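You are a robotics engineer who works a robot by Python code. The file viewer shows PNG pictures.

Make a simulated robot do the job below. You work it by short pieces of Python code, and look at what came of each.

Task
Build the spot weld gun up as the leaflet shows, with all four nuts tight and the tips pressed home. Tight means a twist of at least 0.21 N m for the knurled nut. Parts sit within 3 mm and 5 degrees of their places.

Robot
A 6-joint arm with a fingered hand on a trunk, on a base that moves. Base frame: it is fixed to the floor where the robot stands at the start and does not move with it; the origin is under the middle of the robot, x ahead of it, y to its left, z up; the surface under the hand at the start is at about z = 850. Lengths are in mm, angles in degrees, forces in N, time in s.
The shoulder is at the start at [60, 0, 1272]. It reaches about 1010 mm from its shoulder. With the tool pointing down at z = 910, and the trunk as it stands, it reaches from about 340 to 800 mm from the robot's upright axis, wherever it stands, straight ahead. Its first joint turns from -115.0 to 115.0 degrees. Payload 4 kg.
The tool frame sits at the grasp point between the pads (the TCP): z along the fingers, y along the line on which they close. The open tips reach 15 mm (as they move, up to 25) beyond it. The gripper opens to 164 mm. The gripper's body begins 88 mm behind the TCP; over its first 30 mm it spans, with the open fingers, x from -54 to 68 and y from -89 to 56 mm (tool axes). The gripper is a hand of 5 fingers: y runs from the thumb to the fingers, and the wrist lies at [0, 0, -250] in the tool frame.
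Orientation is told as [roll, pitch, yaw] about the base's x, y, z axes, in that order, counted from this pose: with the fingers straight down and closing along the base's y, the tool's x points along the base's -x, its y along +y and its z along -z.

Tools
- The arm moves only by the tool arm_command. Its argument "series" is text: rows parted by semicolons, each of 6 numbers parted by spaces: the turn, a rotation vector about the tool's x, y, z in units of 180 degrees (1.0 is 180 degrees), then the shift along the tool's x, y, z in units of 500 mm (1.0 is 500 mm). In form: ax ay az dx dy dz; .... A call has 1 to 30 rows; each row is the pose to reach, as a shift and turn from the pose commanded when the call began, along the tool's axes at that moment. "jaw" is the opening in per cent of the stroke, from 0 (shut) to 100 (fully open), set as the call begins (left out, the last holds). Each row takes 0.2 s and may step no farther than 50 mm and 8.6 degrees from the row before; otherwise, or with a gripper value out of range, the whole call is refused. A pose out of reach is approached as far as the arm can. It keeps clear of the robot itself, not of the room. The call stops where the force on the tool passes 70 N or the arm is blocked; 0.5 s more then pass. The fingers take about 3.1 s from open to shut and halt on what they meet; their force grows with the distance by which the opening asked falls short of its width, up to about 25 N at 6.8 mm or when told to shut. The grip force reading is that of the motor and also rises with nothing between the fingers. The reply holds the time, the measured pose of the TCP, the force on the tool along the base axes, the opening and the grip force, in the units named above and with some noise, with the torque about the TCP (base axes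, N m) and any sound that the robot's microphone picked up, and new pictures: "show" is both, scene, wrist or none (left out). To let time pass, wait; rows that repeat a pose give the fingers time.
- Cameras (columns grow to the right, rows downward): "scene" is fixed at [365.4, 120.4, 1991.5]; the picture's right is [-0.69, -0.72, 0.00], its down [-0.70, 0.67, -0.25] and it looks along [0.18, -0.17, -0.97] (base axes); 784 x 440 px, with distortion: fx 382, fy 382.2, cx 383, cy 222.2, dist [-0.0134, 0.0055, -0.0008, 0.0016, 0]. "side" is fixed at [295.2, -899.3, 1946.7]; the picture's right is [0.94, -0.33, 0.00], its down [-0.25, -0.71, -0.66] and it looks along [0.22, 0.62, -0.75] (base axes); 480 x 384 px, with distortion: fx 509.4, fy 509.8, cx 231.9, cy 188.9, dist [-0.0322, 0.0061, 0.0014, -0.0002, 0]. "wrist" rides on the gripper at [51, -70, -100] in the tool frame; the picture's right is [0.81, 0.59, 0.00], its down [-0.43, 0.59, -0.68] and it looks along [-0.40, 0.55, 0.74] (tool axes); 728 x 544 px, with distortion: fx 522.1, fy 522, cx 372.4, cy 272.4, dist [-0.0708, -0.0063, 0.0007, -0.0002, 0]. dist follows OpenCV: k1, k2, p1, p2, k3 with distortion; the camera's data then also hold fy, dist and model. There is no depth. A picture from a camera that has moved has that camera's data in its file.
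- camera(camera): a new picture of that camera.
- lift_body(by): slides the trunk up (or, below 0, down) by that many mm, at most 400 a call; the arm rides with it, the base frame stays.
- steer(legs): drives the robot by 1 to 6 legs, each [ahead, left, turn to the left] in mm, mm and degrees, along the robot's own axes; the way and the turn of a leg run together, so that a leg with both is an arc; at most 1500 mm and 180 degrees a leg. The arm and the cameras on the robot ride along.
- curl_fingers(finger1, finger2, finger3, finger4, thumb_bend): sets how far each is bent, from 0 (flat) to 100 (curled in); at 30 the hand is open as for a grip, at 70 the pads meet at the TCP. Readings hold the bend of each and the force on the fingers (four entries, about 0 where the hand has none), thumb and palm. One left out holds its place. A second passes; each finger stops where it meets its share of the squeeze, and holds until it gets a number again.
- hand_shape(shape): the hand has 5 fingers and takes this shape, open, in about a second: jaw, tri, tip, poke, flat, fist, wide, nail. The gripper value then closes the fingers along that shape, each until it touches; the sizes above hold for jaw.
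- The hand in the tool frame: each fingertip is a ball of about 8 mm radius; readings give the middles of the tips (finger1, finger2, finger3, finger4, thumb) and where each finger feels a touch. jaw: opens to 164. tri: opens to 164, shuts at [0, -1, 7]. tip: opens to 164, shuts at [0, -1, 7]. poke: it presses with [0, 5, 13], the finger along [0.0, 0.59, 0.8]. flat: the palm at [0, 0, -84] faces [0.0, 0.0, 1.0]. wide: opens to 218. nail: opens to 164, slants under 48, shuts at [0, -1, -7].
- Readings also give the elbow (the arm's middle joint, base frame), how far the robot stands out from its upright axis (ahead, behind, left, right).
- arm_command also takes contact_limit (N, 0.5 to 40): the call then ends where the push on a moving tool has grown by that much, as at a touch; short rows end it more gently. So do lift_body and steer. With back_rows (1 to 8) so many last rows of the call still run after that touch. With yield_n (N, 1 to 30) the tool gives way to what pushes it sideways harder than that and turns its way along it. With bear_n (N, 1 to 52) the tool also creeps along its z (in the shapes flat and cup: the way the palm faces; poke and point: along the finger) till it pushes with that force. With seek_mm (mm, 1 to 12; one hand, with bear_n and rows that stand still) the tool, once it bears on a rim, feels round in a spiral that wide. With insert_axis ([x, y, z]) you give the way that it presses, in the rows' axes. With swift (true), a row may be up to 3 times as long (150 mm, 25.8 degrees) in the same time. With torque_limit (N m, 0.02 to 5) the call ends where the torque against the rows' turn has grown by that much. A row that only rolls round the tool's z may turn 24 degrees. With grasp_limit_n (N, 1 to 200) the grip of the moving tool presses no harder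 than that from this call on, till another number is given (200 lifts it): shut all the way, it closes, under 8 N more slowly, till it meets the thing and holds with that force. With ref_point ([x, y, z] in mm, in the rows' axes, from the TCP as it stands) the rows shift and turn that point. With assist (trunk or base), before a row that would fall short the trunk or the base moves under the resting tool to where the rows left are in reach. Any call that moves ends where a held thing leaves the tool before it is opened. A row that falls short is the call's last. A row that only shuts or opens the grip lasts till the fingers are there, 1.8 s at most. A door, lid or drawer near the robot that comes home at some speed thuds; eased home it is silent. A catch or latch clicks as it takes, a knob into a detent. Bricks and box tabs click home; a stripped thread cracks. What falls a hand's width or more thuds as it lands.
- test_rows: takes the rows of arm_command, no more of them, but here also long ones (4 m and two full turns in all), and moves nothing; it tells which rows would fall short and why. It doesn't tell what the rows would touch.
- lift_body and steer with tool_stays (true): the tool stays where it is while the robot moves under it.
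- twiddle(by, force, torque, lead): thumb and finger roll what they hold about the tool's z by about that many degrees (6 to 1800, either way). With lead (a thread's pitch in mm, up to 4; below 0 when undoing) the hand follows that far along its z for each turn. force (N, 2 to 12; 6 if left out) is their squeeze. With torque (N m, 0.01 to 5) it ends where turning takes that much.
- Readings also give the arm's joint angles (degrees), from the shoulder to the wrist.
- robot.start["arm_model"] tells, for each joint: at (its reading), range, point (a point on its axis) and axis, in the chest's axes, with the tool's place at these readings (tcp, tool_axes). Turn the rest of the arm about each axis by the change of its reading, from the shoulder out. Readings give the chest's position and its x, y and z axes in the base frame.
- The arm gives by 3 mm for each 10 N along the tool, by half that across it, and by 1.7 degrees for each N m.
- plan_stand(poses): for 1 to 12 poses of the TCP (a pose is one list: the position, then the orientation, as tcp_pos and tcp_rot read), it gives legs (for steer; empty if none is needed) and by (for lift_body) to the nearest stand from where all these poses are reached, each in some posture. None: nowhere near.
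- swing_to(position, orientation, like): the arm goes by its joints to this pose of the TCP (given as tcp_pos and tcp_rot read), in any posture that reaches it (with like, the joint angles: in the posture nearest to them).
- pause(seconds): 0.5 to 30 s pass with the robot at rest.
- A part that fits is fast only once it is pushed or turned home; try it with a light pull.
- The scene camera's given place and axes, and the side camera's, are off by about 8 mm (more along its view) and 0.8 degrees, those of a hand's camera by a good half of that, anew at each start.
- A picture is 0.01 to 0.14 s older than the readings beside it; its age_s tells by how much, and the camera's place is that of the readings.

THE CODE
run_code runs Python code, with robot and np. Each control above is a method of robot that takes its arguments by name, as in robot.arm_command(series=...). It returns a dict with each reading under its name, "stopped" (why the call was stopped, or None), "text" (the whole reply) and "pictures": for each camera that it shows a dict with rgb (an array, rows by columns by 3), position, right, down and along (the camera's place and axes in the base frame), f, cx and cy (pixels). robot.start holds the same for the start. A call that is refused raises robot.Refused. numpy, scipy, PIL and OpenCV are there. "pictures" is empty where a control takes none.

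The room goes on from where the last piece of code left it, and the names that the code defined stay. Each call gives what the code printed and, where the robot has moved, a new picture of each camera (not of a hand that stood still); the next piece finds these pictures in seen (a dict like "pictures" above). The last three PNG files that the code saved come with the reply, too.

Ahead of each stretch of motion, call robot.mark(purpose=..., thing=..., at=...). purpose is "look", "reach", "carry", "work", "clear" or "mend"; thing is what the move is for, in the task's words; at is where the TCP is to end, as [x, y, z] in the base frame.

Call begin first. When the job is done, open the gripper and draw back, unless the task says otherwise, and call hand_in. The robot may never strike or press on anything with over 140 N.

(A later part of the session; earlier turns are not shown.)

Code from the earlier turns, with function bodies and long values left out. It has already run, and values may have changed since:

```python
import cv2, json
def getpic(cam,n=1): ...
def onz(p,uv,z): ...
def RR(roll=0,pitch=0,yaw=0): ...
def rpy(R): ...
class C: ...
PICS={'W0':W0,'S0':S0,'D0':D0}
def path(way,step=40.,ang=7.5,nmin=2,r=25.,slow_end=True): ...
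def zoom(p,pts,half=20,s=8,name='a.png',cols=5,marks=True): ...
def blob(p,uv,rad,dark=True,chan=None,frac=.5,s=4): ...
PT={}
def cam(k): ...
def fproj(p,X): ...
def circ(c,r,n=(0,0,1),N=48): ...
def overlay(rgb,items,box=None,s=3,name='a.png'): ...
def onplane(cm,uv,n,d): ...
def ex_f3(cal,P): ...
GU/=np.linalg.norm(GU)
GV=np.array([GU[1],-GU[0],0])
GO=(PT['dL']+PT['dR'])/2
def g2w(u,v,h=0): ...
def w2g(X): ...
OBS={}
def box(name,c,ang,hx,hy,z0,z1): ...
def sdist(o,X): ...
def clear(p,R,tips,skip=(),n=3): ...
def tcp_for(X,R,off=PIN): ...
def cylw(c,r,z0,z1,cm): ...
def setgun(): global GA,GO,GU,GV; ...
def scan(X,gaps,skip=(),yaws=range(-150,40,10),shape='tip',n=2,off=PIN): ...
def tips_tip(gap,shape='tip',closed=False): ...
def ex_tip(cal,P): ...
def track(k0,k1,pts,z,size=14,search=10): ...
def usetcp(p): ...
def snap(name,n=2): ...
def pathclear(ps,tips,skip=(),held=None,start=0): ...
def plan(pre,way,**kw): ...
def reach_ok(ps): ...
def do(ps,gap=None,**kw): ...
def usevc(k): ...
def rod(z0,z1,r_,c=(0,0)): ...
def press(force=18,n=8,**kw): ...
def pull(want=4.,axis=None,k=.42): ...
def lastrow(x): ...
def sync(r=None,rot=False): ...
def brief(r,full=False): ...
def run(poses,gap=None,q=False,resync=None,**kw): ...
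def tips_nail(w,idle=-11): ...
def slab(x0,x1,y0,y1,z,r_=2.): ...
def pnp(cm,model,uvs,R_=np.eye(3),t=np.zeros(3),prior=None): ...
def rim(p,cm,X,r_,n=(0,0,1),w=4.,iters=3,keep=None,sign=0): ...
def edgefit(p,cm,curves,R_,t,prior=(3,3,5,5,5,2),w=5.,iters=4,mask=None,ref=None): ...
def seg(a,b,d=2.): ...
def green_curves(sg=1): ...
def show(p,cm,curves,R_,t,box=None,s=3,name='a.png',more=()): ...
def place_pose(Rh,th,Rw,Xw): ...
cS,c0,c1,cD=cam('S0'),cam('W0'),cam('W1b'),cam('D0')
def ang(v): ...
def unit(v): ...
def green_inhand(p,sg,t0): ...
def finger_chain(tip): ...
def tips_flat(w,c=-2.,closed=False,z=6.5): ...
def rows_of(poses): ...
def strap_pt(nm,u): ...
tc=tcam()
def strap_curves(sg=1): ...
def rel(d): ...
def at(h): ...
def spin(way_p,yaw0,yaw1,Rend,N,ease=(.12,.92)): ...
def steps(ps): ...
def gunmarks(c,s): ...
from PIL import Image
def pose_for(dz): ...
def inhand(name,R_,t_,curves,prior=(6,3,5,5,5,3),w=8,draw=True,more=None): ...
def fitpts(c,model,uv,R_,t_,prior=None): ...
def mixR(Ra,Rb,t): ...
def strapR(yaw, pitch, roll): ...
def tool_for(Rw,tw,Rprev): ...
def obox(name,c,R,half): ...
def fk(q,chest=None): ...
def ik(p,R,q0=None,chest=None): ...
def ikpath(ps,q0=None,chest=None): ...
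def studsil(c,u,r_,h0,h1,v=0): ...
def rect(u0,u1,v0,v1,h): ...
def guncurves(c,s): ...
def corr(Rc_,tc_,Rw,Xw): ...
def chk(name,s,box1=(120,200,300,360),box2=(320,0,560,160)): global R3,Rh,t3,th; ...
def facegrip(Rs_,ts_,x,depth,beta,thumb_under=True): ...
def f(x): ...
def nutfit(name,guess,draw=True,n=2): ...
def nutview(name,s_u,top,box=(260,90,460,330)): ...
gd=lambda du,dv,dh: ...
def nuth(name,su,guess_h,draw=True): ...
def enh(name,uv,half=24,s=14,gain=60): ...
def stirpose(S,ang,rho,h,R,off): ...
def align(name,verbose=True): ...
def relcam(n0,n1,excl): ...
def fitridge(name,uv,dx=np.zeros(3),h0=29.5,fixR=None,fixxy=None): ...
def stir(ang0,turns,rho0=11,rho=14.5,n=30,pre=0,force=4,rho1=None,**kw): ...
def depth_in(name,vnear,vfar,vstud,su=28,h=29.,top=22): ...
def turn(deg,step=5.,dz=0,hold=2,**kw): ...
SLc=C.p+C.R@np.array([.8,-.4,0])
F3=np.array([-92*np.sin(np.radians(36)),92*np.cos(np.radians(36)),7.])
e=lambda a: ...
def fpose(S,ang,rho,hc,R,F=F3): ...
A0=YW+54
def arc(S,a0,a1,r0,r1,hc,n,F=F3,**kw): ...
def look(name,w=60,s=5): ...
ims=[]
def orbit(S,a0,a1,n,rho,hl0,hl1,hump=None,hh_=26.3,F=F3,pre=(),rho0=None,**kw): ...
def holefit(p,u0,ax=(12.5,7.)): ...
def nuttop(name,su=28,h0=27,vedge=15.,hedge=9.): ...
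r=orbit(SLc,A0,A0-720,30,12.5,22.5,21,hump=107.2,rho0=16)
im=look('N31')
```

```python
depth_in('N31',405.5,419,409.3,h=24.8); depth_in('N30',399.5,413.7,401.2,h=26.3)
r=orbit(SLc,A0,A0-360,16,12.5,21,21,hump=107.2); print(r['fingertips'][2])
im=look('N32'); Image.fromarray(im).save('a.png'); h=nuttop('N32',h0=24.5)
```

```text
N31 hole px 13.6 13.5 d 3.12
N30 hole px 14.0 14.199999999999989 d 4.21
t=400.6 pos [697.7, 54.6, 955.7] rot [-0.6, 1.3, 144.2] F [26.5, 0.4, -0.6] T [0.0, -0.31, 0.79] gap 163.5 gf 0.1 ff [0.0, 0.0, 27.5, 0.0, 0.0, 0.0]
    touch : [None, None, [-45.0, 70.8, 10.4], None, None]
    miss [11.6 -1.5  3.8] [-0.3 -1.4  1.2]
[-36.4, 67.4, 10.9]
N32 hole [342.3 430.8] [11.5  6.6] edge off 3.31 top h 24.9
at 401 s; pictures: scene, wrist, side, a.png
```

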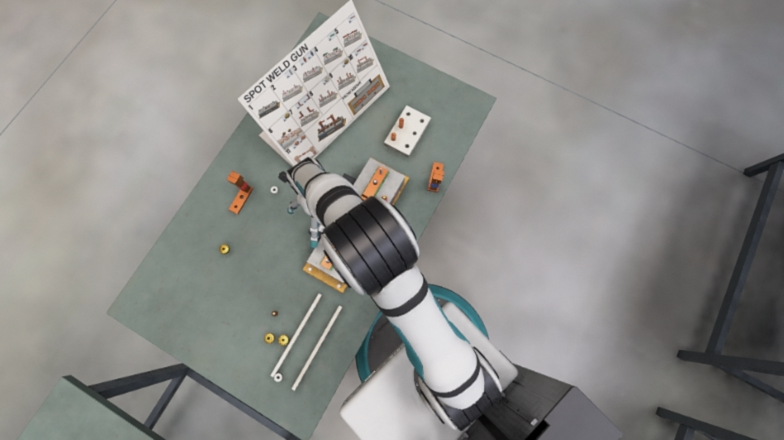

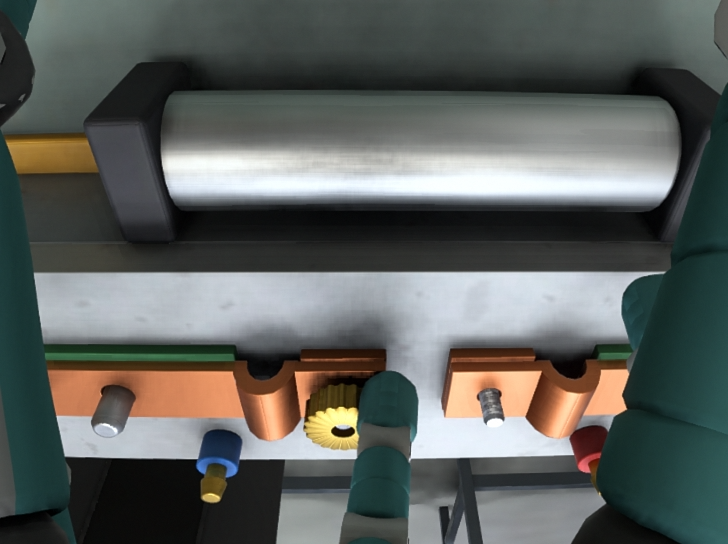

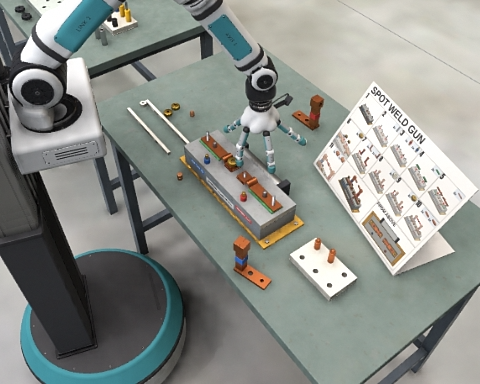

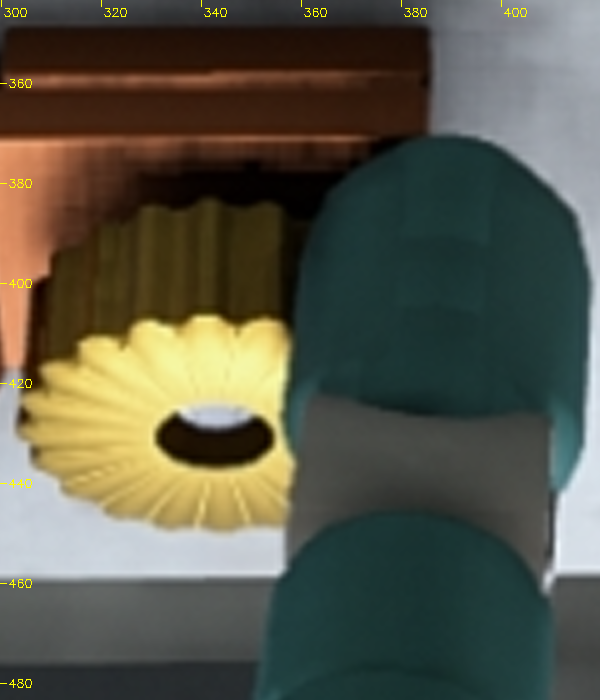

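```python
OBS['nutL']=('c',SLc[:2].copy(),14.3,GO[2]+9,GO[2]+24.4)
R0=C.R; pa=fpose(SLc,322,25,23,R0)
ps=[(C.p+(pa-C.p)*.45,R0),(pa,R0),(fpose(SLc,322,29,31,R0),R0)]
r=run(ps,resync=False)
YW=-103; R=RR(0,0,YW); pe=SLc+[0,0,27.2]-R@np.array([0,-.3,0]); hh=GO[2]+46
P0=C.p.copy(); N=16; ps=[]
for i in range(1,N+1):
    s=i/N; s=.7*s+.3*(3*s*s-2*s**3); s=min(1,s*1.04); sp=min(1,s*1.0)
    ps.append((np.r_[(P0+(pe-P0)*sp)[:2],min(hh,P0[2]+4*i)],RR(0,0,-217+(YW+217)*s)))
ps+=[(pe+[0,0,z],R) for z in(14,8)]
print(steps(ps))
for i,(pp,Rr) in enumerate(ps):
    g=max(38,164-53*.2*(i+.5)); print(i,round(g),clear(pp,Rr,tips_tip(g),n=2))
```

```text
t=401.8 pos [720.6, 41.8, 961.8] rot [-0.1, 0.2, 143.1] F [0.6, -0.9, -0.7] T [-0.03, 0.0, 0.01] gap 164.1 gf 0.1 ff [0.0, 0.0, 0.1, 0.0, 0.0, 0.0]
    miss [-0.3 -0.1  0.3] [ -0.3  -0.  143.1]
(np.float64(8.3), np.float64(148.6))
0 159 [(13.9, 'nutL', 'f5.2'), (20.8, 'strapR', 'f5.2')]
1 148 [(17.5, 'cstudR', 'f5.2'), (21.6, 'nutL', 'f5.2')]
2 138 [(14.3, 'cstudR', 'f5.2'), (22.5, 'strapR', 'f5.2')]
3 127 [(13.0, 'cstudR', 'f5.2'), (22.7, 'strapR', 'f5.2')]
4 116 [(13.4, 'cstudR', 'f5.2'), (20.5, 'humpR', 'f5.2')]
5 106 [(14.7, 'cstudR', 'f5.2'), (19.5, 'humpR', 'f5.2')]
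6 95 [(16.1, 'cstudR', 'f5.2'), (19.8, 'humpR', 'f5.2')]
7 84 [(17.4, 'cstudR', 'f5.2'), (21.1, 'humpR', 'f5.2')]
8 74 [(18.3, 'cstudR', 'f5.2'), (19.9, 'humpL', 'f2.2')]
9 63 [(13.3, 'humpL', 'f2.2'), (18.3, 'nutL', 'f2.2')]
10 53 [(10.9, 'nutL', 'f2.2'), (12.0, 'humpL', 'f2.2')]
11 42 [(7.3, 'nutL', 'f2.2'), (12.0, 'humpL', 'f2.2')]
12 38 [(6.9, 'nutL', 'f2.2'), (10.8, 'cstudL', 'f2.2')]
13 38 [(8.0, 'nutL', 'f2.2'), (12.0, 'humpL', 'f2.2')]
14 38 [(10.8, 'nutL', 'f2.2'), (12.0, 'humpL', 'f3.2')]
15 38 [(11.0, 'nutL', 'f5.2'), (12.0, 'humpL', 'f3.2')]
16 38 [(7.2, 'humpL', 'f3.2'), (7.6, 'nutL', 'f5.2')]
17 38 [(1.2, 'humpL', 'f3.2'), (4.6, 'nutL', 'f5.2')]
at 402 s; pictures: scene, wrist, side
```

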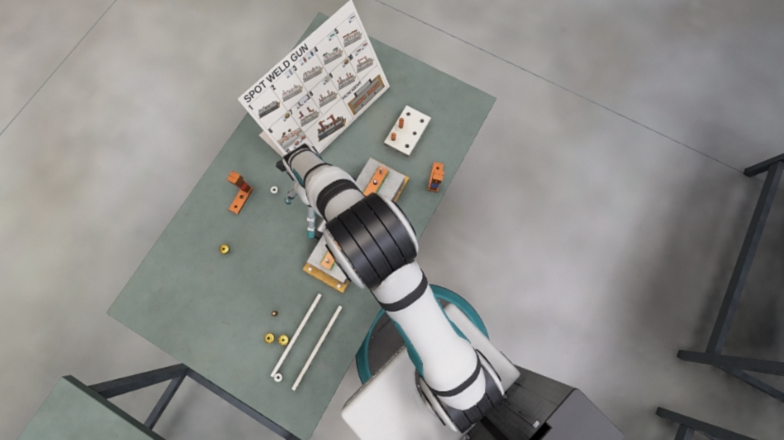

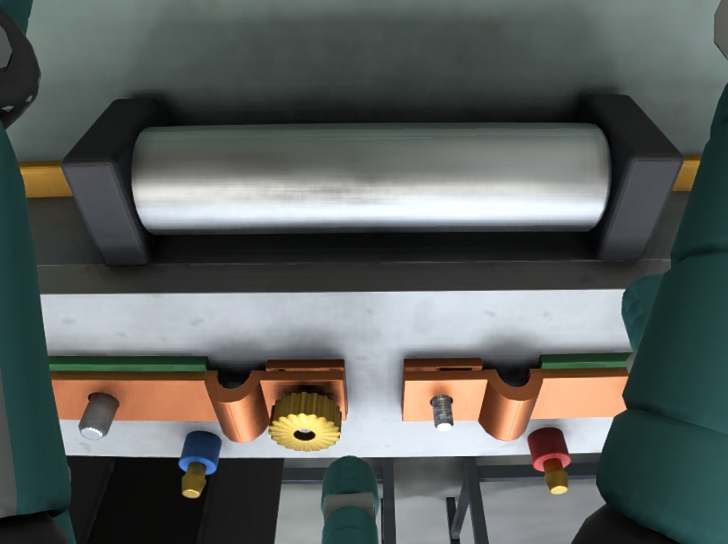

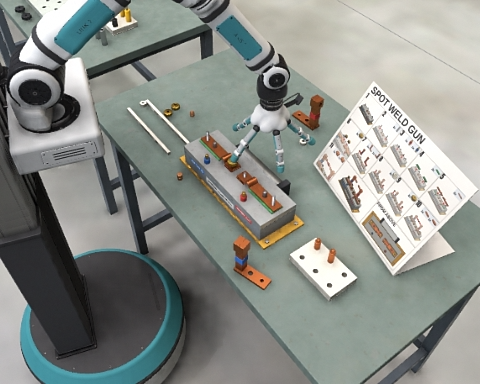

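```python
R0=np.diag([-1.,1,-1]); print(rpy(C.R))
import dis,types
G=globals(); used={}
def names(co):
    s={i.argval for i in dis.get_instructions(co) if i.opname=='LOAD_GLOBAL'}
    for k in co.co_consts:
        if isinstance(k,types.CodeType): s|=names(k)
    return s
for k,f in list(G.items()):
    if isinstance(f,types.FunctionType) and f.__globals__ is G:
        for n in names(f.__code__):
            if n in G and not isinstance(G[n],(types.FunctionType,types.ModuleType,type)): used.setdefault(n,[]).append(k)
print({k:v[:3] for k,v in used.items()})
R=RR(0,0,YW); pe=SLc+[0,0,27.2]-R@np.array([0,-.3,0])
P0=C.p.copy(); N=16; ps=[]
for i in range(1,N+1):
    s=i/N; s=.7*s+.3*(3*s*s-2*s**3); s=min(1,s*1.04)
    ps.append((np.r_[(P0+(pe-P0)*s)[:2],min(hh,P0[2]+4*i)],RR(0,0,-217+(YW+217)*s)))
ps+=[(pe+[0,0,z],R) for z in(14,8)]
print(steps(ps))
print([(i,)+clear(pp,Rr,tips_tip(max(38,164-53*.2*(i+.5))),n=1)[0] for i,(pp,Rr) in enumerate(ps)])
```

```text
[  0.   0. 143.]
{'robot': ['getpic', 'go', 'reach_ok'], 'R0': ['RR', 'rpy'], 'LOG': ['rec', '_run'], 'PICS': ['snap', 'vcam', 'kind'], 'CAMP': ['vcam', 'applycal', 'toolpose'], 'CAMR': ['vcam', 'applycal', 'toolpose'], 'VC': ['cam', 'bundle', 'toolpose'], 'CAL': ['cam', 'bundle', 'tcam'], 'SAMEZ': ['bundle'], 'OB': ['bundle', 'hole_d'], 'PT': ['bundle', 'setgun', 'strap_pt'], 'EXTRA': ['bundle'], 'OBS': ['box', 'cyl', 'clear'], 'n3': ['ex_f3'], 'tn': ['ex_f3', 'ex_tip'], 'GV': ['g2w', 'w2g', 'setgun'], 'GO': ['g2w', 'w2g', 'relcam'], 'GU': ['g2w', 'w2g', 'setgun'], '_HC': ['hand_spheres'], 'TH': ['tips_tip'], 'ROWS': ['_run'], 'RwR': ['at'], 'Rh': ['at', 'chk'], 'th': ['at', 'chk'], 'tc': ['green_inhand', 'nutfit', 'look'], 'G': ['green_inhand'], 'Xc': ['pose_for'], 'Rg': ['pose_for'], 'GA': ['strapR'], 'aF': ['tool_for'],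 'cF': ['tool_for'], 'aT': ['tool_for'], 'cT': ['tool_for'], 'AM': ['fk'], 'JI': ['fk', 'ik'], 'R3': ['chk'], 't3': ['chk'], 'NUT': ['nutview'], 'SL': ['relcam'], 'SLc': ['look']}
(np.float64(8.3), np.float64(8.5))
[(0, 15.1, 'nutL', 'f3.2'), (1, 16.8, 'cstudR', 'f3.2'), (2, 14.0, 'cstudR', 'f3.2'), (3, 13.2, 'cstudR', 'f3.2'), (4, 13.9, 'cstudR', 'f3.2'), (5, 15.3, 'cstudR', 'f3.2'), (6, 16.9, 'cstudR', 'f3.2'), (7, 18.1, 'cstudR', 'f3.2'), (8, 19.0, 'cstudR', 'f3.2'), (9, 13.1, 'humpL', 'f5.2'), (10, 10.5, 'nutL', 'f5.2'), (11, 7.1, 'nutL', 'f5.2'), (12, 6.8, 'nutL', 'f5.2'), (13, 7.8, 'nutL', 'f5.2'), (14, 10.5, 'nutL', 'f5.2'), (15, 11.0, 'nutL', 'f5.2'), (16, 7.6, 'nutL', 'f5.2'), (17, 3.9, 'humpL', 'f5.2')]
at 402 s; pictures: none, as the robot has not moved
```

```python
del G
robot.mark(purpose='work',thing='knurled nut (left centre stud)',at=[float(x) for x in pe])
r=do(ps,gap=34,resync=False); print(r['fingertips'])
def nutloc(name,ztop,guess=(0,0),draw=True):
    p=snap(name,2); X0=np.array([guess[0],guess[1],ztop],float); el=fproj(tc,circ(X0,4.3)); uv,ax=holefit(p,el.mean(0),np.ptp(el,axis=0)/2)
    X=onplane(tc,uv,np.array([0,0,1.]),ztop); print('hole',uv.round(1),ax.round(1),'tool',X.round(2))
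    if draw: overlay(p['rgb'],[(tc,circ(X+[0,0,.5],14.3),(255,0,255)),(tc,circ(X,4.3),(255,0,255))],(uv[0]-100,uv[1]-110,uv[0]+100,uv[1]+90),4,'a.png')
    return X
X=nutloc('N33',C.p[2]-GO[2]-24.4)
```

```text
t=405.9 pos [609.4, 32.4, 959.6] rot [0.0, -0.1, -103.2] F [-0.1, -0.6, 0.0] T [-0.01, 0.01, 0.01] gap 34.9 gf 0.0 ff [0.1, 0.0, 0.0, 0.0, 0.0, 0.0]
    miss [-1.  -0.4  0.9] [-0.1  0.  -0.2]
[[112.9, -36.4, -11.5], [13.7, 20.0, 5.7], [-13.7, 20.3, 5.8], [-108.0, -34.9, -6.9], [0.2, -24.8, 6.4]]
hole [352.4 218. ] [17. 14.] tool [-0.48 -0.16 10.8 ]
at 406 s; pictures: scene, wrist, side, a.png
```

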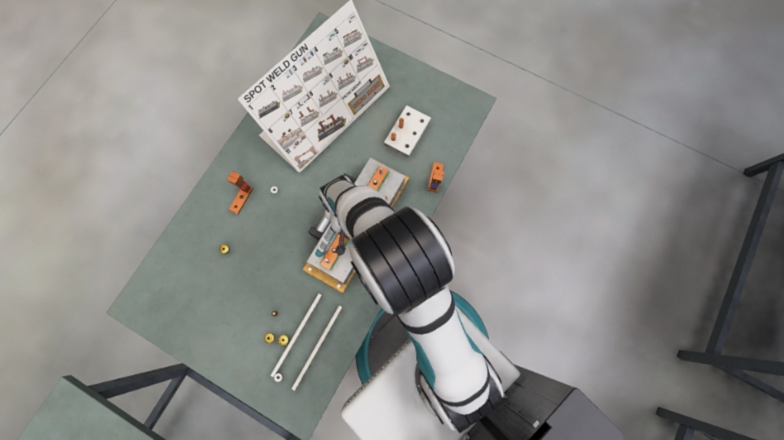

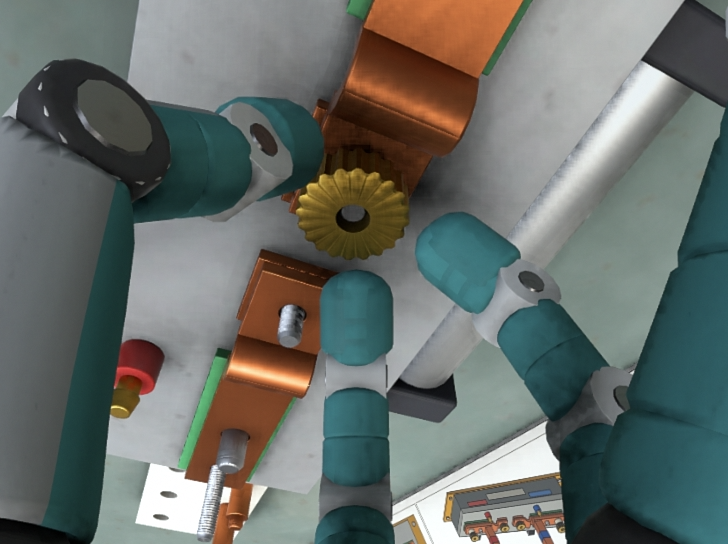

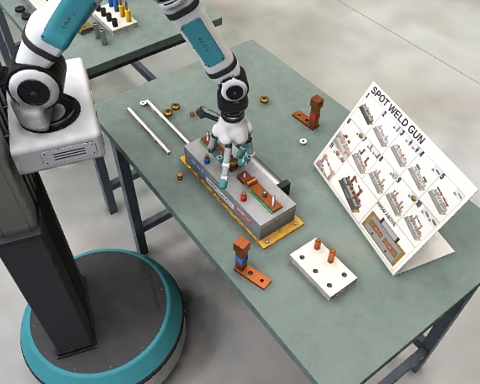

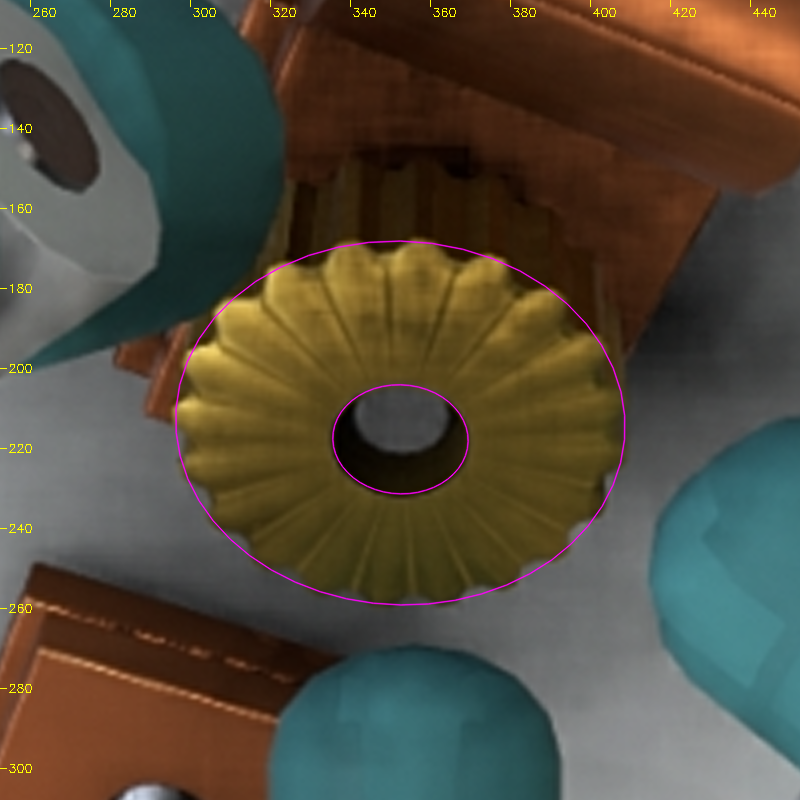

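```python
r=run([(pe+[0,0,4],C.R),(pe+[0,0,-.5],C.R)],contact_limit=4,resync=False)
r=run([(C.p,C.R)]*3,gap=0,grasp_limit_n=25,resync=False); print(r.get('touch'))
p=snap('N34',2)
r=turn(27,step=3,hold=0,torque_limit=.29); print(r['fingertips'])
p=snap('N35',2)
Image.fromarray(np.hstack([overlay(PICS[k]['rgb'],[],(260,130,460,330),3.5,None) for k in('N34','N35')])).save('a.png')
```

```text
t=407.0 pos [609.5, 32.0, 951.2] rot [-0.1, -0.2, -103.2] F [0.5, -0.8, 0.2] T [-0.01, 0.01, -0.01] gap 34.9 gf 0.1 ff [0.1, 0.0, 0.1, 0.0, 0.0, 0.1]
    miss [-0.9 -0.8  1. ] [-0.2  0.1 -0.2]
t=408.5 pos [609.7, 32.3, 950.7] rot [-0.1, -0.2, -103.3] F [0.4, 0.6, 0.0] T [0.0, 0.0, -0.07] gap 22.9 gf 25.1 ff [0.1, 12.2, 12.7, 0.0, 19.3, 0.1]
    mean force : [0.36, 0.14, 0.13]
    touch : [None, [7.6, 10.7, 6.3], [-7.1, 11.8, 6.3], None, [-1.7, -13.0, 6.5]]
    miss [-0.7 -0.5  0.5] [-0.2  0.1 -0.3]
[None, [7.6, 10.7, 6.3], [-7.1, 11.8, 6.3], None, [-1.7, -13.0, 6.5]]
t=411.0 pos [608.9, 32.3, 950.0] rot [-0.2, -0.5, -122.9] F [-1.1, 0.3, 0.5] T [0.02, -0.01, 0.3] gap 22.9 gf 24.9 ff [0.1, 16.6, 14.2, 0.0, 28.0, 0.0]
   STOPPED: stopped in row 8: the torque grew by the amount asked; the commanded pose is now the measured one
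    touch : [None, [10.2, 10.0, 6.4], [-5.9, 14.1, 5.7], None, [0.9, -13.7, 6.0]]
    miss [-1.5 -0.5 -0.2] [-0.3  0.5  7.1]
[[88.9, -28.5, 5.1], [13.9, 14.0, 5.8], [-9.2, 17.1, 5.8], [-95.0, -30.4, 2.9], [0.0, -17.5, 5.8]]
at 411 s; pictures: scene, wrist, side, a.png
```

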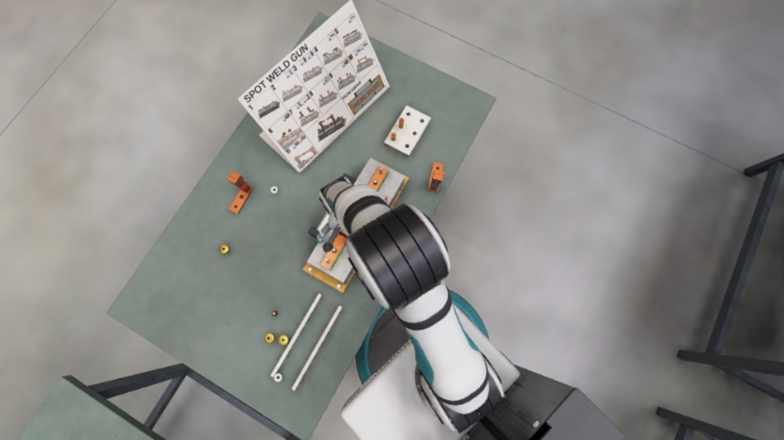

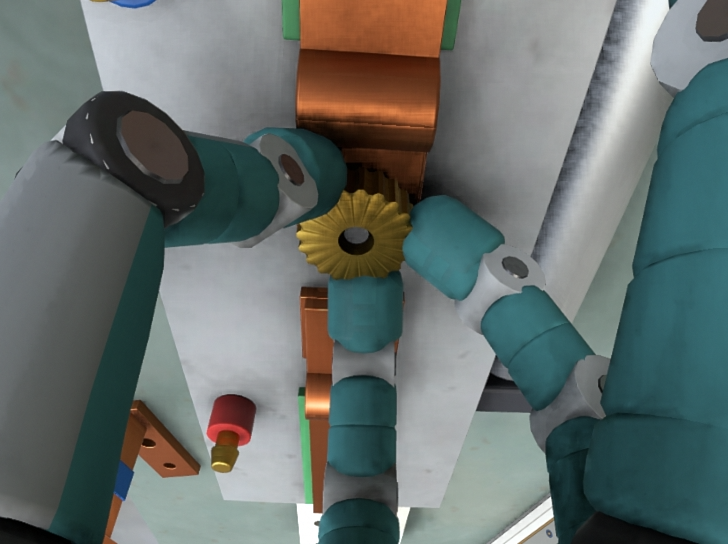

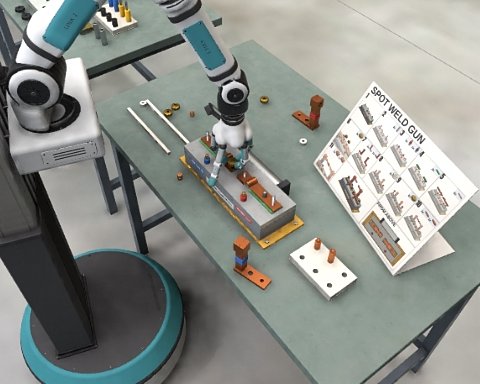

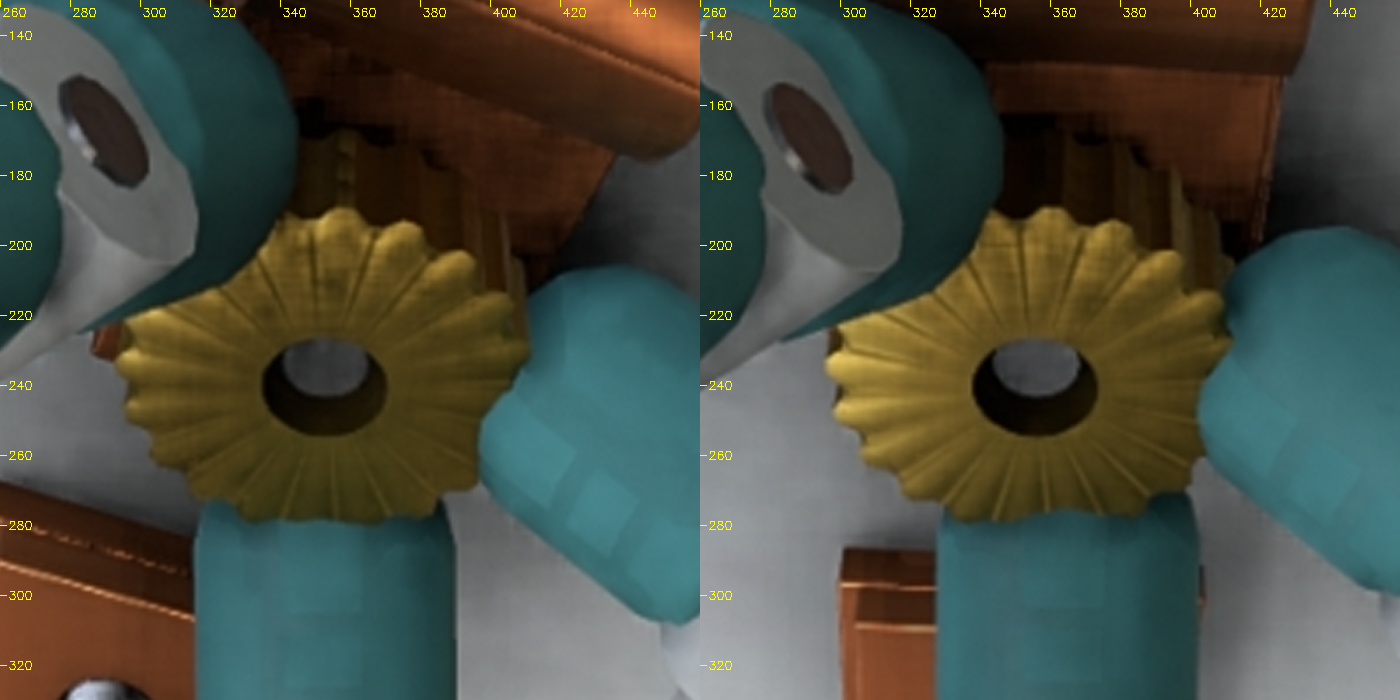

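```python
sync(rot=True); C.p=np.r_[pe[:2],950.2]; C.R=RR(0,0,-123)
_sd=sdist
def hump_d(X,s):
    g=np.array([w2g(x) for x in X]); a_=np.hypot(g[:,0]-s*56,g[:,2]-7)-11.5; b_=np.abs(g[:,1])-15
    return np.hypot(np.maximum(a_,0),np.maximum(b_,0))+np.minimum(np.maximum(a_,b_),0)
def sdist(o,X):
    if o[0]=='h':
        D=X-GO; u=D@GU; v=D@GV; a_=np.hypot(u-o[1]*56,D[:,2]-7)-11.5; b_=np.abs(v)-15
        return np.hypot(np.maximum(a_,0),np.maximum(b_,0))+np.minimum(np.maximum(a_,b_),0)
    return _sd(o,X)
OBS['humpL']=('h',1); OBS['humpR']=('h',-1); OBS.pop('cstudL',None)
for k in('dowL','dowR'): OBS[k]=OBS[k][:4]+(GO[2]+25.,)
SR=g2w(-28,0,0)
def idle(b): # tip of finger 1 at this bend
    return [np.interp(b,[0,12,22,30],[113,105,95,88.5]),np.interp(b,[0,12,22,30],[-36.7,-34.6,-31.3,-29]),np.interp(b,[0,12,22,30],[-11,-3.6,1.6,5])]
def tipsb(gap,b):
    t=tips_tip(gap); t[0]=idle(b); t[3]=[-t[0][0]]+t[0][1:]; return t
for yaw in range(-270,80,5):
    R=RR(0,0,yaw); P=SR+[0,0,27.3]
    o=clear(P,R,tipsb(33,0),skip=('cstudR','strapR','padR'),n=1)[0]; m=clear(P,R,tipsb(23,15),skip=('cstudR','strapR','padR'),n=1)[0]; s=clear(P,R,tipsb(23,30),skip=('cstudR','strapR','padR'),n=1)[0]
    if max(o[0],s[0])>-2.5: print(yaw,o,m,s)
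```

```text
-265 (0.1, 'studR', 'f1.2') (4.7, 'humpR', 'f2.2') (-4.4, 'dowR', 'f1.2')
-260 (3.2, 'humpR', 'f2.2') (3.4, 'humpR', 'f2.2') (2.8, 'dowR', 'f1.2')
-255 (1.5, 'humpR', 'f2.2') (2.1, 'humpR', 'f2.2') (2.1, 'humpR', 'f2.2')
-250 (-0.2, 'humpR', 'f2.2') (1.0, 'humpR', 'f2.2') (1.0, 'humpR', 'f2.2')
-245 (-1.8, 'humpR', 'f2.2') (0.0, 'humpR', 'f2.2') (-2.6, 'humpL', 'f4.2')
-240 (-3.1, 'humpR', 'f2.2') (-0.8, 'humpR', 'f2.2') (-2.4, 'humpL', 'f4.2')
-235 (-3.9, 'humpR', 'f2.2') (-1.5, 'humpR', 'f2.2') (-2.2, 'humpL', 'f4.2')
-230 (-4.5, 'humpR', 'f2.2') (-2.2, 'humpR', 'f2.2') (-2.3, 'humpL', 'f4.2')
-170 (-4.7, 'humpR', 'f2.2') (-2.4, 'humpR', 'f2.2') (-2.4, 'humpR', 'f2.2')
-165 (-4.2, 'humpR', 'f2.2') (-1.8, 'humpR', 'f2.2') (-1.8, 'humpR', 'f2.2')
-160 (-4.3, 'humpR', 'f3.2') (-1.9, 'humpR', 'f3.2') (-1.9, 'humpR', 'f3.2')
-95 (-4.4, 'humpR', 'f3.2') (-2.1, 'humpR', 'f3.2') (-2.3, 'humpL', 'f1.2')
-90 (-3.9, 'humpR', 'f3.2') (-1.5, 'humpR', 'f3.2') (-2.2, 'humpL', 'f1.2')
-85 (-3.0, 'humpR', 'f3.2') (-0.7, 'humpR', 'f3.2') (-2.4, 'humpL', 'f1.2')
-80 (-1.6, 'humpR', 'f3.2') (0.1, 'humpR', 'f3.2') (-2.4, 'humpL', 'f1.2')
-75 (-0.0, 'humpR', 'f3.2') (1.1, 'humpR', 'f3.2') (1.1, 'humpR', 'f3.2')
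-70 (0.7, 'fitL2', 'f1.2') (1.6, 'fitL2', 'f1.2') (2.2, 'humpR', 'f3.2')
-65 (0.9, 'fitL2', 'f1.2') (2.7, 'fitL2', 'f1.2') (2.0, 'dowR', 'f4.2')
-60 (-1.0, 'studR', 'f4.2') (4.9, 'humpR', 'f3.2') (-5.2, 'dowR', 'f4.2')
-50 (-1.9, 'studR', 'f4.2') (4.9, 'studR', 'f4.2') (-6.1, 'dowR', 'f4.2')
-45 (3.6, 'humpR', 'f5.2') (3.6, 'humpR', 'f5.2') (0.9, 'dowR', 'f4.2')
-40 (1.8, 'humpR', 'f5.2') (2.3, 'humpR', 'f5.2') (2.3, 'humpR', 'f5.2')
-35 (0.1, 'humpR', 'f5.2') (1.2, 'humpR', 'f5.2') (1.2, 'humpR', 'f5.2')
-30 (-1.5, 'humpR', 'f5.2') (0.2, 'humpR', 'f5.2') (0.2, 'humpR', 'f5.2')
-25 (-2.9, 'humpR', 'f5.2') (-0.7, 'humpR', 'f5.2') (-0.7, 'humpR', 'f5.2')
-20 (-3.8, 'humpR', 'f5.2') (-1.4, 'humpR', 'f5.2') (-1.4, 'humpR', 'f5.2')
-15 (-4.4, 'humpR', 'f5.2') (-2.0, 'humpR', 'f5.2') (-2.0, 'humpR', 'f5.2')
50 (-4.3, 'humpR', 'f5.2') (-2.0, 'humpR', 'f5.2') (-2.0, 'humpR', 'f5.2')
55 (-3.7, 'humpR', 'f5.2') (-1.3, 'humpR', 'f5.2') (-1.3, 'humpR', 'f5.2')
60 (-2.7, 'humpR', 'f5.2') (-0.6, 'humpR', 'f5.2') (-0.6, 'humpR', 'f5.2')
65 (-1.3, 'humpR', 'f5.2') (0.3, 'humpR', 'f5.2') (0.3, 'humpR', 'f5.2')
70 (0.3, 'humpR', 'f5.2') (1.3, 'humpR', 'f5.2') (1.3, 'humpR', 'f5.2')
75 (2.0, 'humpR', 'f5.2') (2.5, 'humpR', 'f5.2') (2.5, 'humpR', 'f5.2')
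at 411 s; pictures: none, as the robot has not moved
```

```python
pC=getpic('scene',6); pS=getpic('side',6)
out={}
for k,uc,us in(('n3',(269.5,338.5),(175.5,105.5)),('n4',(283.5,339.5),(168,112))):
    a_=onz(cS,np.array(uc),864.5); print(k,a_.round(1),fproj(cS,PT[k]).round(1))
zoom(pC,{'n3':(269.5,338.5),'n4':(283.5,339.5),'tipP':(274.5,313),'w2':(277.5,377.5),'n1':(224.5,249)},12,14,'a.png',cols=3)
print(onz(cS,np.array((224.5,249)),864.5).round(1),PT['n1'])
```

```text
n3 [534.7 419.  864.5] [[269.2 336.6]]
n4 [505.1 391.4 864.5] [[282.8 339.1]]
[828.2 353.9 864.5] [831.5 354.  865. ]
at 411 s; pictures: a.png
```

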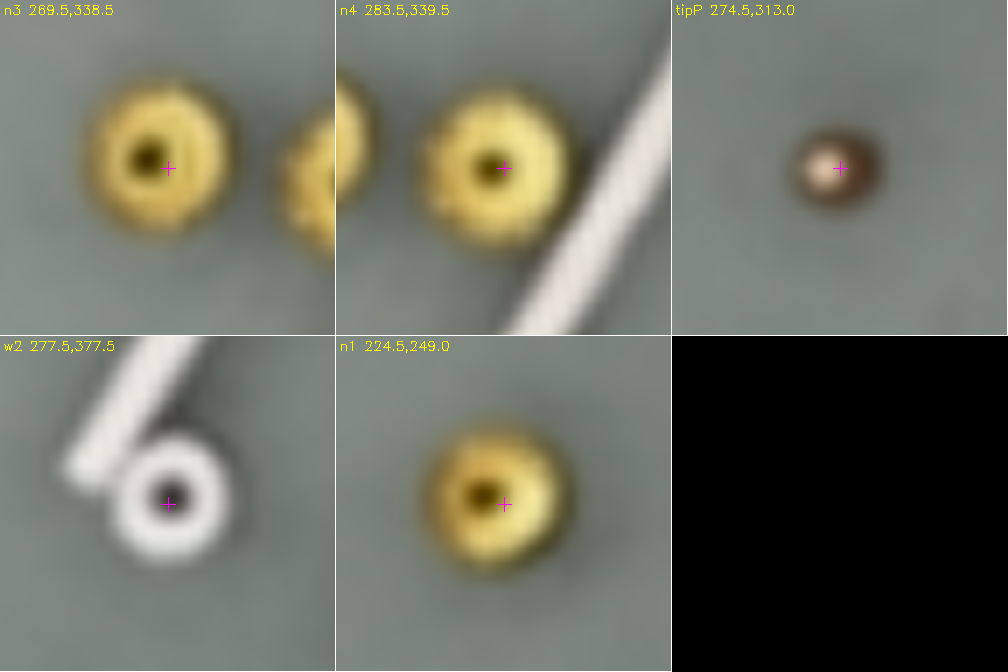

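```python
PT['n3']=np.r_[onz(cS,np.array((268.2,337.9)),864.5)[:2],865]; PT['n4']=np.r_[onz(cS,np.array((282.7,339.5)),864.5)[:2],865]; print(PT['n3'],PT['n4'])
for k in('n3','n4'): OBS[k]=('c',PT[k][:2].copy(),14.3,850.5,865.)
R=RR(0,0,-124); pe=np.r_[PT['n3'][:2],892.]
robot.mark(purpose='clear',thing='knurled nut (left centre stud)',at=[float(x) for x in C.p+[0,0,25]])
r=run([(C.p,RR(0,0,-116)),(C.p+[0,0,3],RR(0,0,-114)),(C.p+[0,0,14],RR(0,0,-114))],gap=38,resync=False)
ps=path([(np.r_[C.p[:2],1005],C.R),(np.r_[C.p[:2]*.3+pe[:2]*.7,1005],R),(pe+[0,0,40],R),(pe,R)],step=40,r=45)
print(len(ps),pathclear(ps,tips_tip(38)))
robot.mark(purpose='reach',thing='knurled nut',at=[float(x) for x in np.r_[pe[:2],867.5]])
r=do(ps)
p=snap('N36',3); overlay(p['rgb'],[],(200,40,500,300),3.5,'a.png')
```

```text
[538.49 420.72 865.  ] [506.71 393.11 865.  ]
t=412.1 pos [608.3, 32.4, 963.9] rot [-0.2, -0.5, -114.4] F [-0.1, -0.3, -0.6] T [-0.01, -0.01, 0.0] gap 37.6 gf 0.1 ff [0.1, 0.1, 0.1, 0.0, 0.0, 0.0]
    miss [-2.1 -0.4 -0.3] [-0.4  0.4 -0.4]
14 [(11.9, 'nutL', 'f5.2', 0), (15.4, 'humpL', 'f5.2', 0), (15.6, 'n3', 'f5.2', 13), (22.3, 'studL', 'f5.2', 3)]
t=415.3 pos [537.2, 420.5, 889.6] rot [-0.2, -0.5, -124.1] F [-0.4, 0.3, -0.2] T [0.04, -0.03, -0.02] gap 38.9 gf 0.0 ff [0.0, 0.0, 0.0, 0.0, 0.0, 0.0]
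    miss [-1.3 -0.2 -2.4] [-0.3  0.4 -0.1]
at 415 s; pictures: scene, wrist, side, a.png
```

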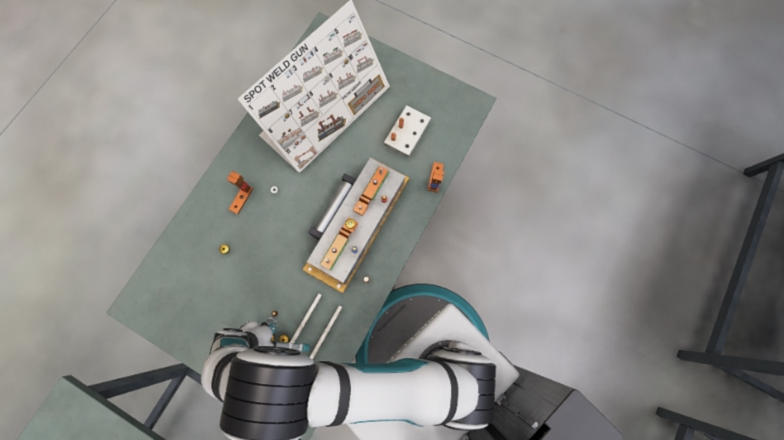

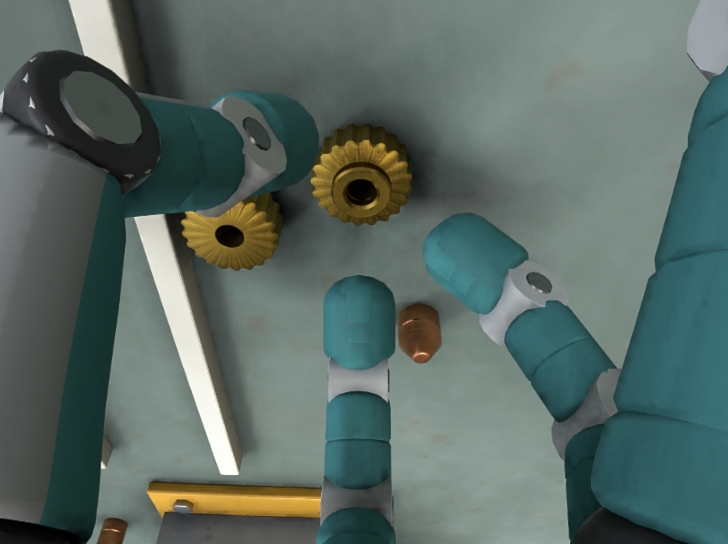

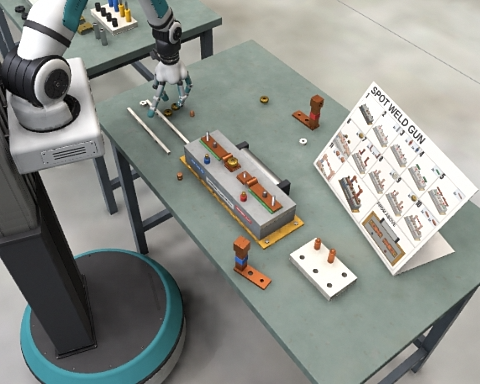

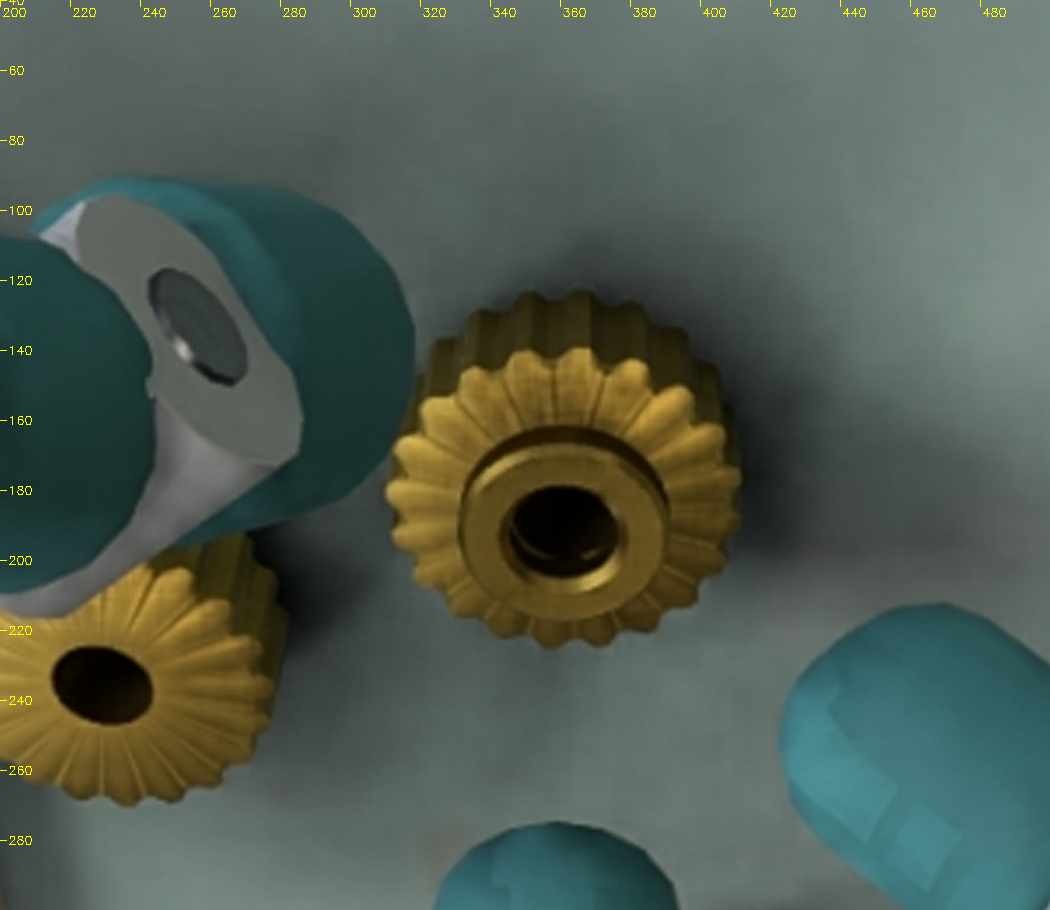

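```python
c=cam('N36'); p=PICS['N36']
uv,ax=holefit(p,(229,235.5),(14.5,11.)); X4=onz(c,uv,864.7); X3=onz(c,np.array((361,191.5)),864.7); print('n4',X4.round(1),'n3',X3.round(1),'gun',w2g(X4).round(1),w2g(X3).round(1))
PT['n4']=X4; PT['n3']=X3
for k in('n3','n4'): OBS[k]=('c',PT[k][:2].copy(),14.3,850.5,865.)
o=OBS['rail1']; ed=lambda o,a,b,z:np.r_[o[1]+a*e(o[2])[:2]+b*e(o[2]+90)[:2],z]
it=[(c,np.array([ed(o,a,b,z) for a in np.linspace(-131,131,30)]),col) for b,z,col in((-5,862.5,(255,0,255)),(5,862.5,(255,0,255)),(-5,850,(0,255,255)))]
overlay(p['rgb'],it+[(c,circ(X4-[0,0,.5],14.3),(255,0,0)),(c,circ(PT['tipP']-[0,0,20],8),(255,0,0)),(c,[PT['tipP']],(255,0,0))],(40,0,480,500),2.4,'a.png')
for yaw in(-135,-140,-145,-150,-155):
    print(yaw,clear(np.r_[X4[:2],867.5],RR(0,0,yaw),tips_tip(33),skip=('n4','table'),n=3))
```

```text
n4 [507.1 391.4 864.7] n3 [539.  419.5 864.7] gun [401.6   8.2 -58.8] [419.   47.  -58.8]
-135 [(-1.2, 'rail1', 'f5.2'), (9.5, 'n3', 'f2.2'), (14.6, 'rail2', 'f4.2')]
-140 [(0.9, 'rail1', 'f5.2'), (11.9, 'n3', 'f2.2'), (15.6, 'rail2', 'f4.2')]
-145 [(2.0, 'rail1', 'f3.2'), (14.3, 'n3', 'f2.2'), (15.8, 'rail2', 'f4.2')]
-150 [(-0.1, 'rail1', 'f3.2'), (15.4, 'rail2', 'f4.2'), (16.4, 'n3', 'f2.2')]
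-155 [(-2.0, 'rail1', 'f3.2'), (14.4, 'rail2', 'f4.2'), (18.5, 'n3', 'f2.2')]
at 415 s; pictures: a.png
```

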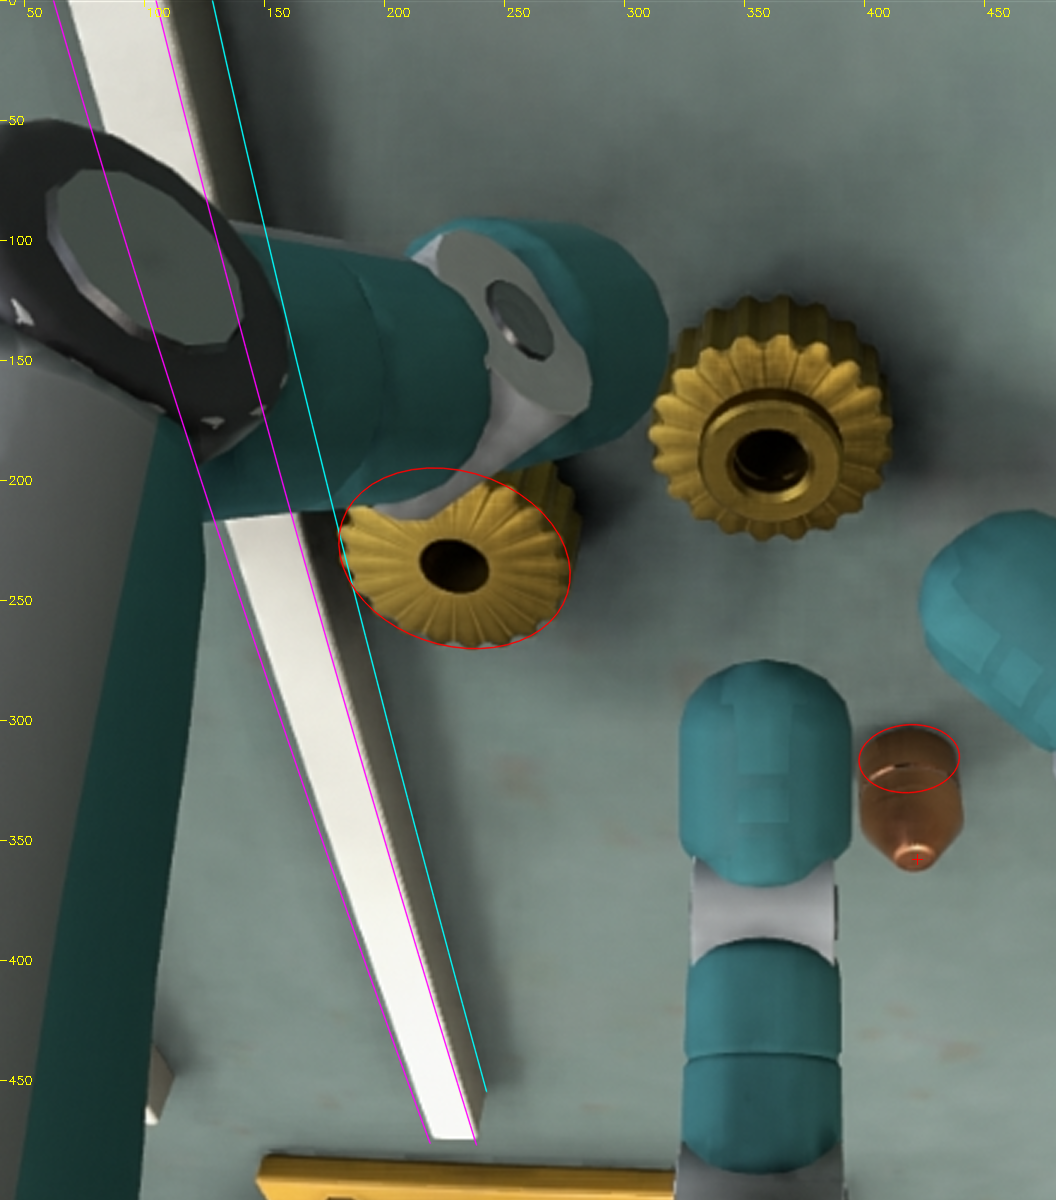

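```python
R=RR(0,0,-144); pe=np.r_[(X4+.8*e(17))[:2],878.]
ps=path([(np.r_[pe[:2]*.9+C.p[:2]*.1,889],R),(pe,R)],step=14,ang=7,r=10)
print(len(ps),pathclear(ps,tips_tip(34)))
robot.mark(purpose='reach',thing='knurled nut',at=[float(x) for x in np.r_[pe[:2],867.5]])
r=do(ps,gap=33.5); print(r['fingertips'])
X=nutloc('N37',r['tcp_pos'][2]-864.7)
```

```text
6 [(3.8, 'n4', 'f5.2', 5), (7.0, 'rail1', 'f5.2', 5), (10.8, 'n3', 'f2.2', 2)]
t=416.8 pos [506.6, 391.5, 878.1] rot [-0.1, -0.5, -144.3] F [-0.2, -0.3, 0.0] T [-0.01, 0.0, 0.0] gap 32.7 gf 0.0 ff [0.0, 0.0, 0.0, 0.0, 0.0, 0.0]
    miss [-1.2 -0.1  0.1] [-0.2  0.5 -0.3]
[[111.0, -35.8, -8.9], [15.5, 19.8, 6.2], [-15.6, 19.9, 7.3], [-112.5, -36.8, -11.0], [-0.3, -24.7, 7.2]]
hole [358.5 214.1] [16.8 13.7] tool [ 0.32  1.28 13.4 ]
at 417 s; pictures: scene, wrist, side, a.png
```

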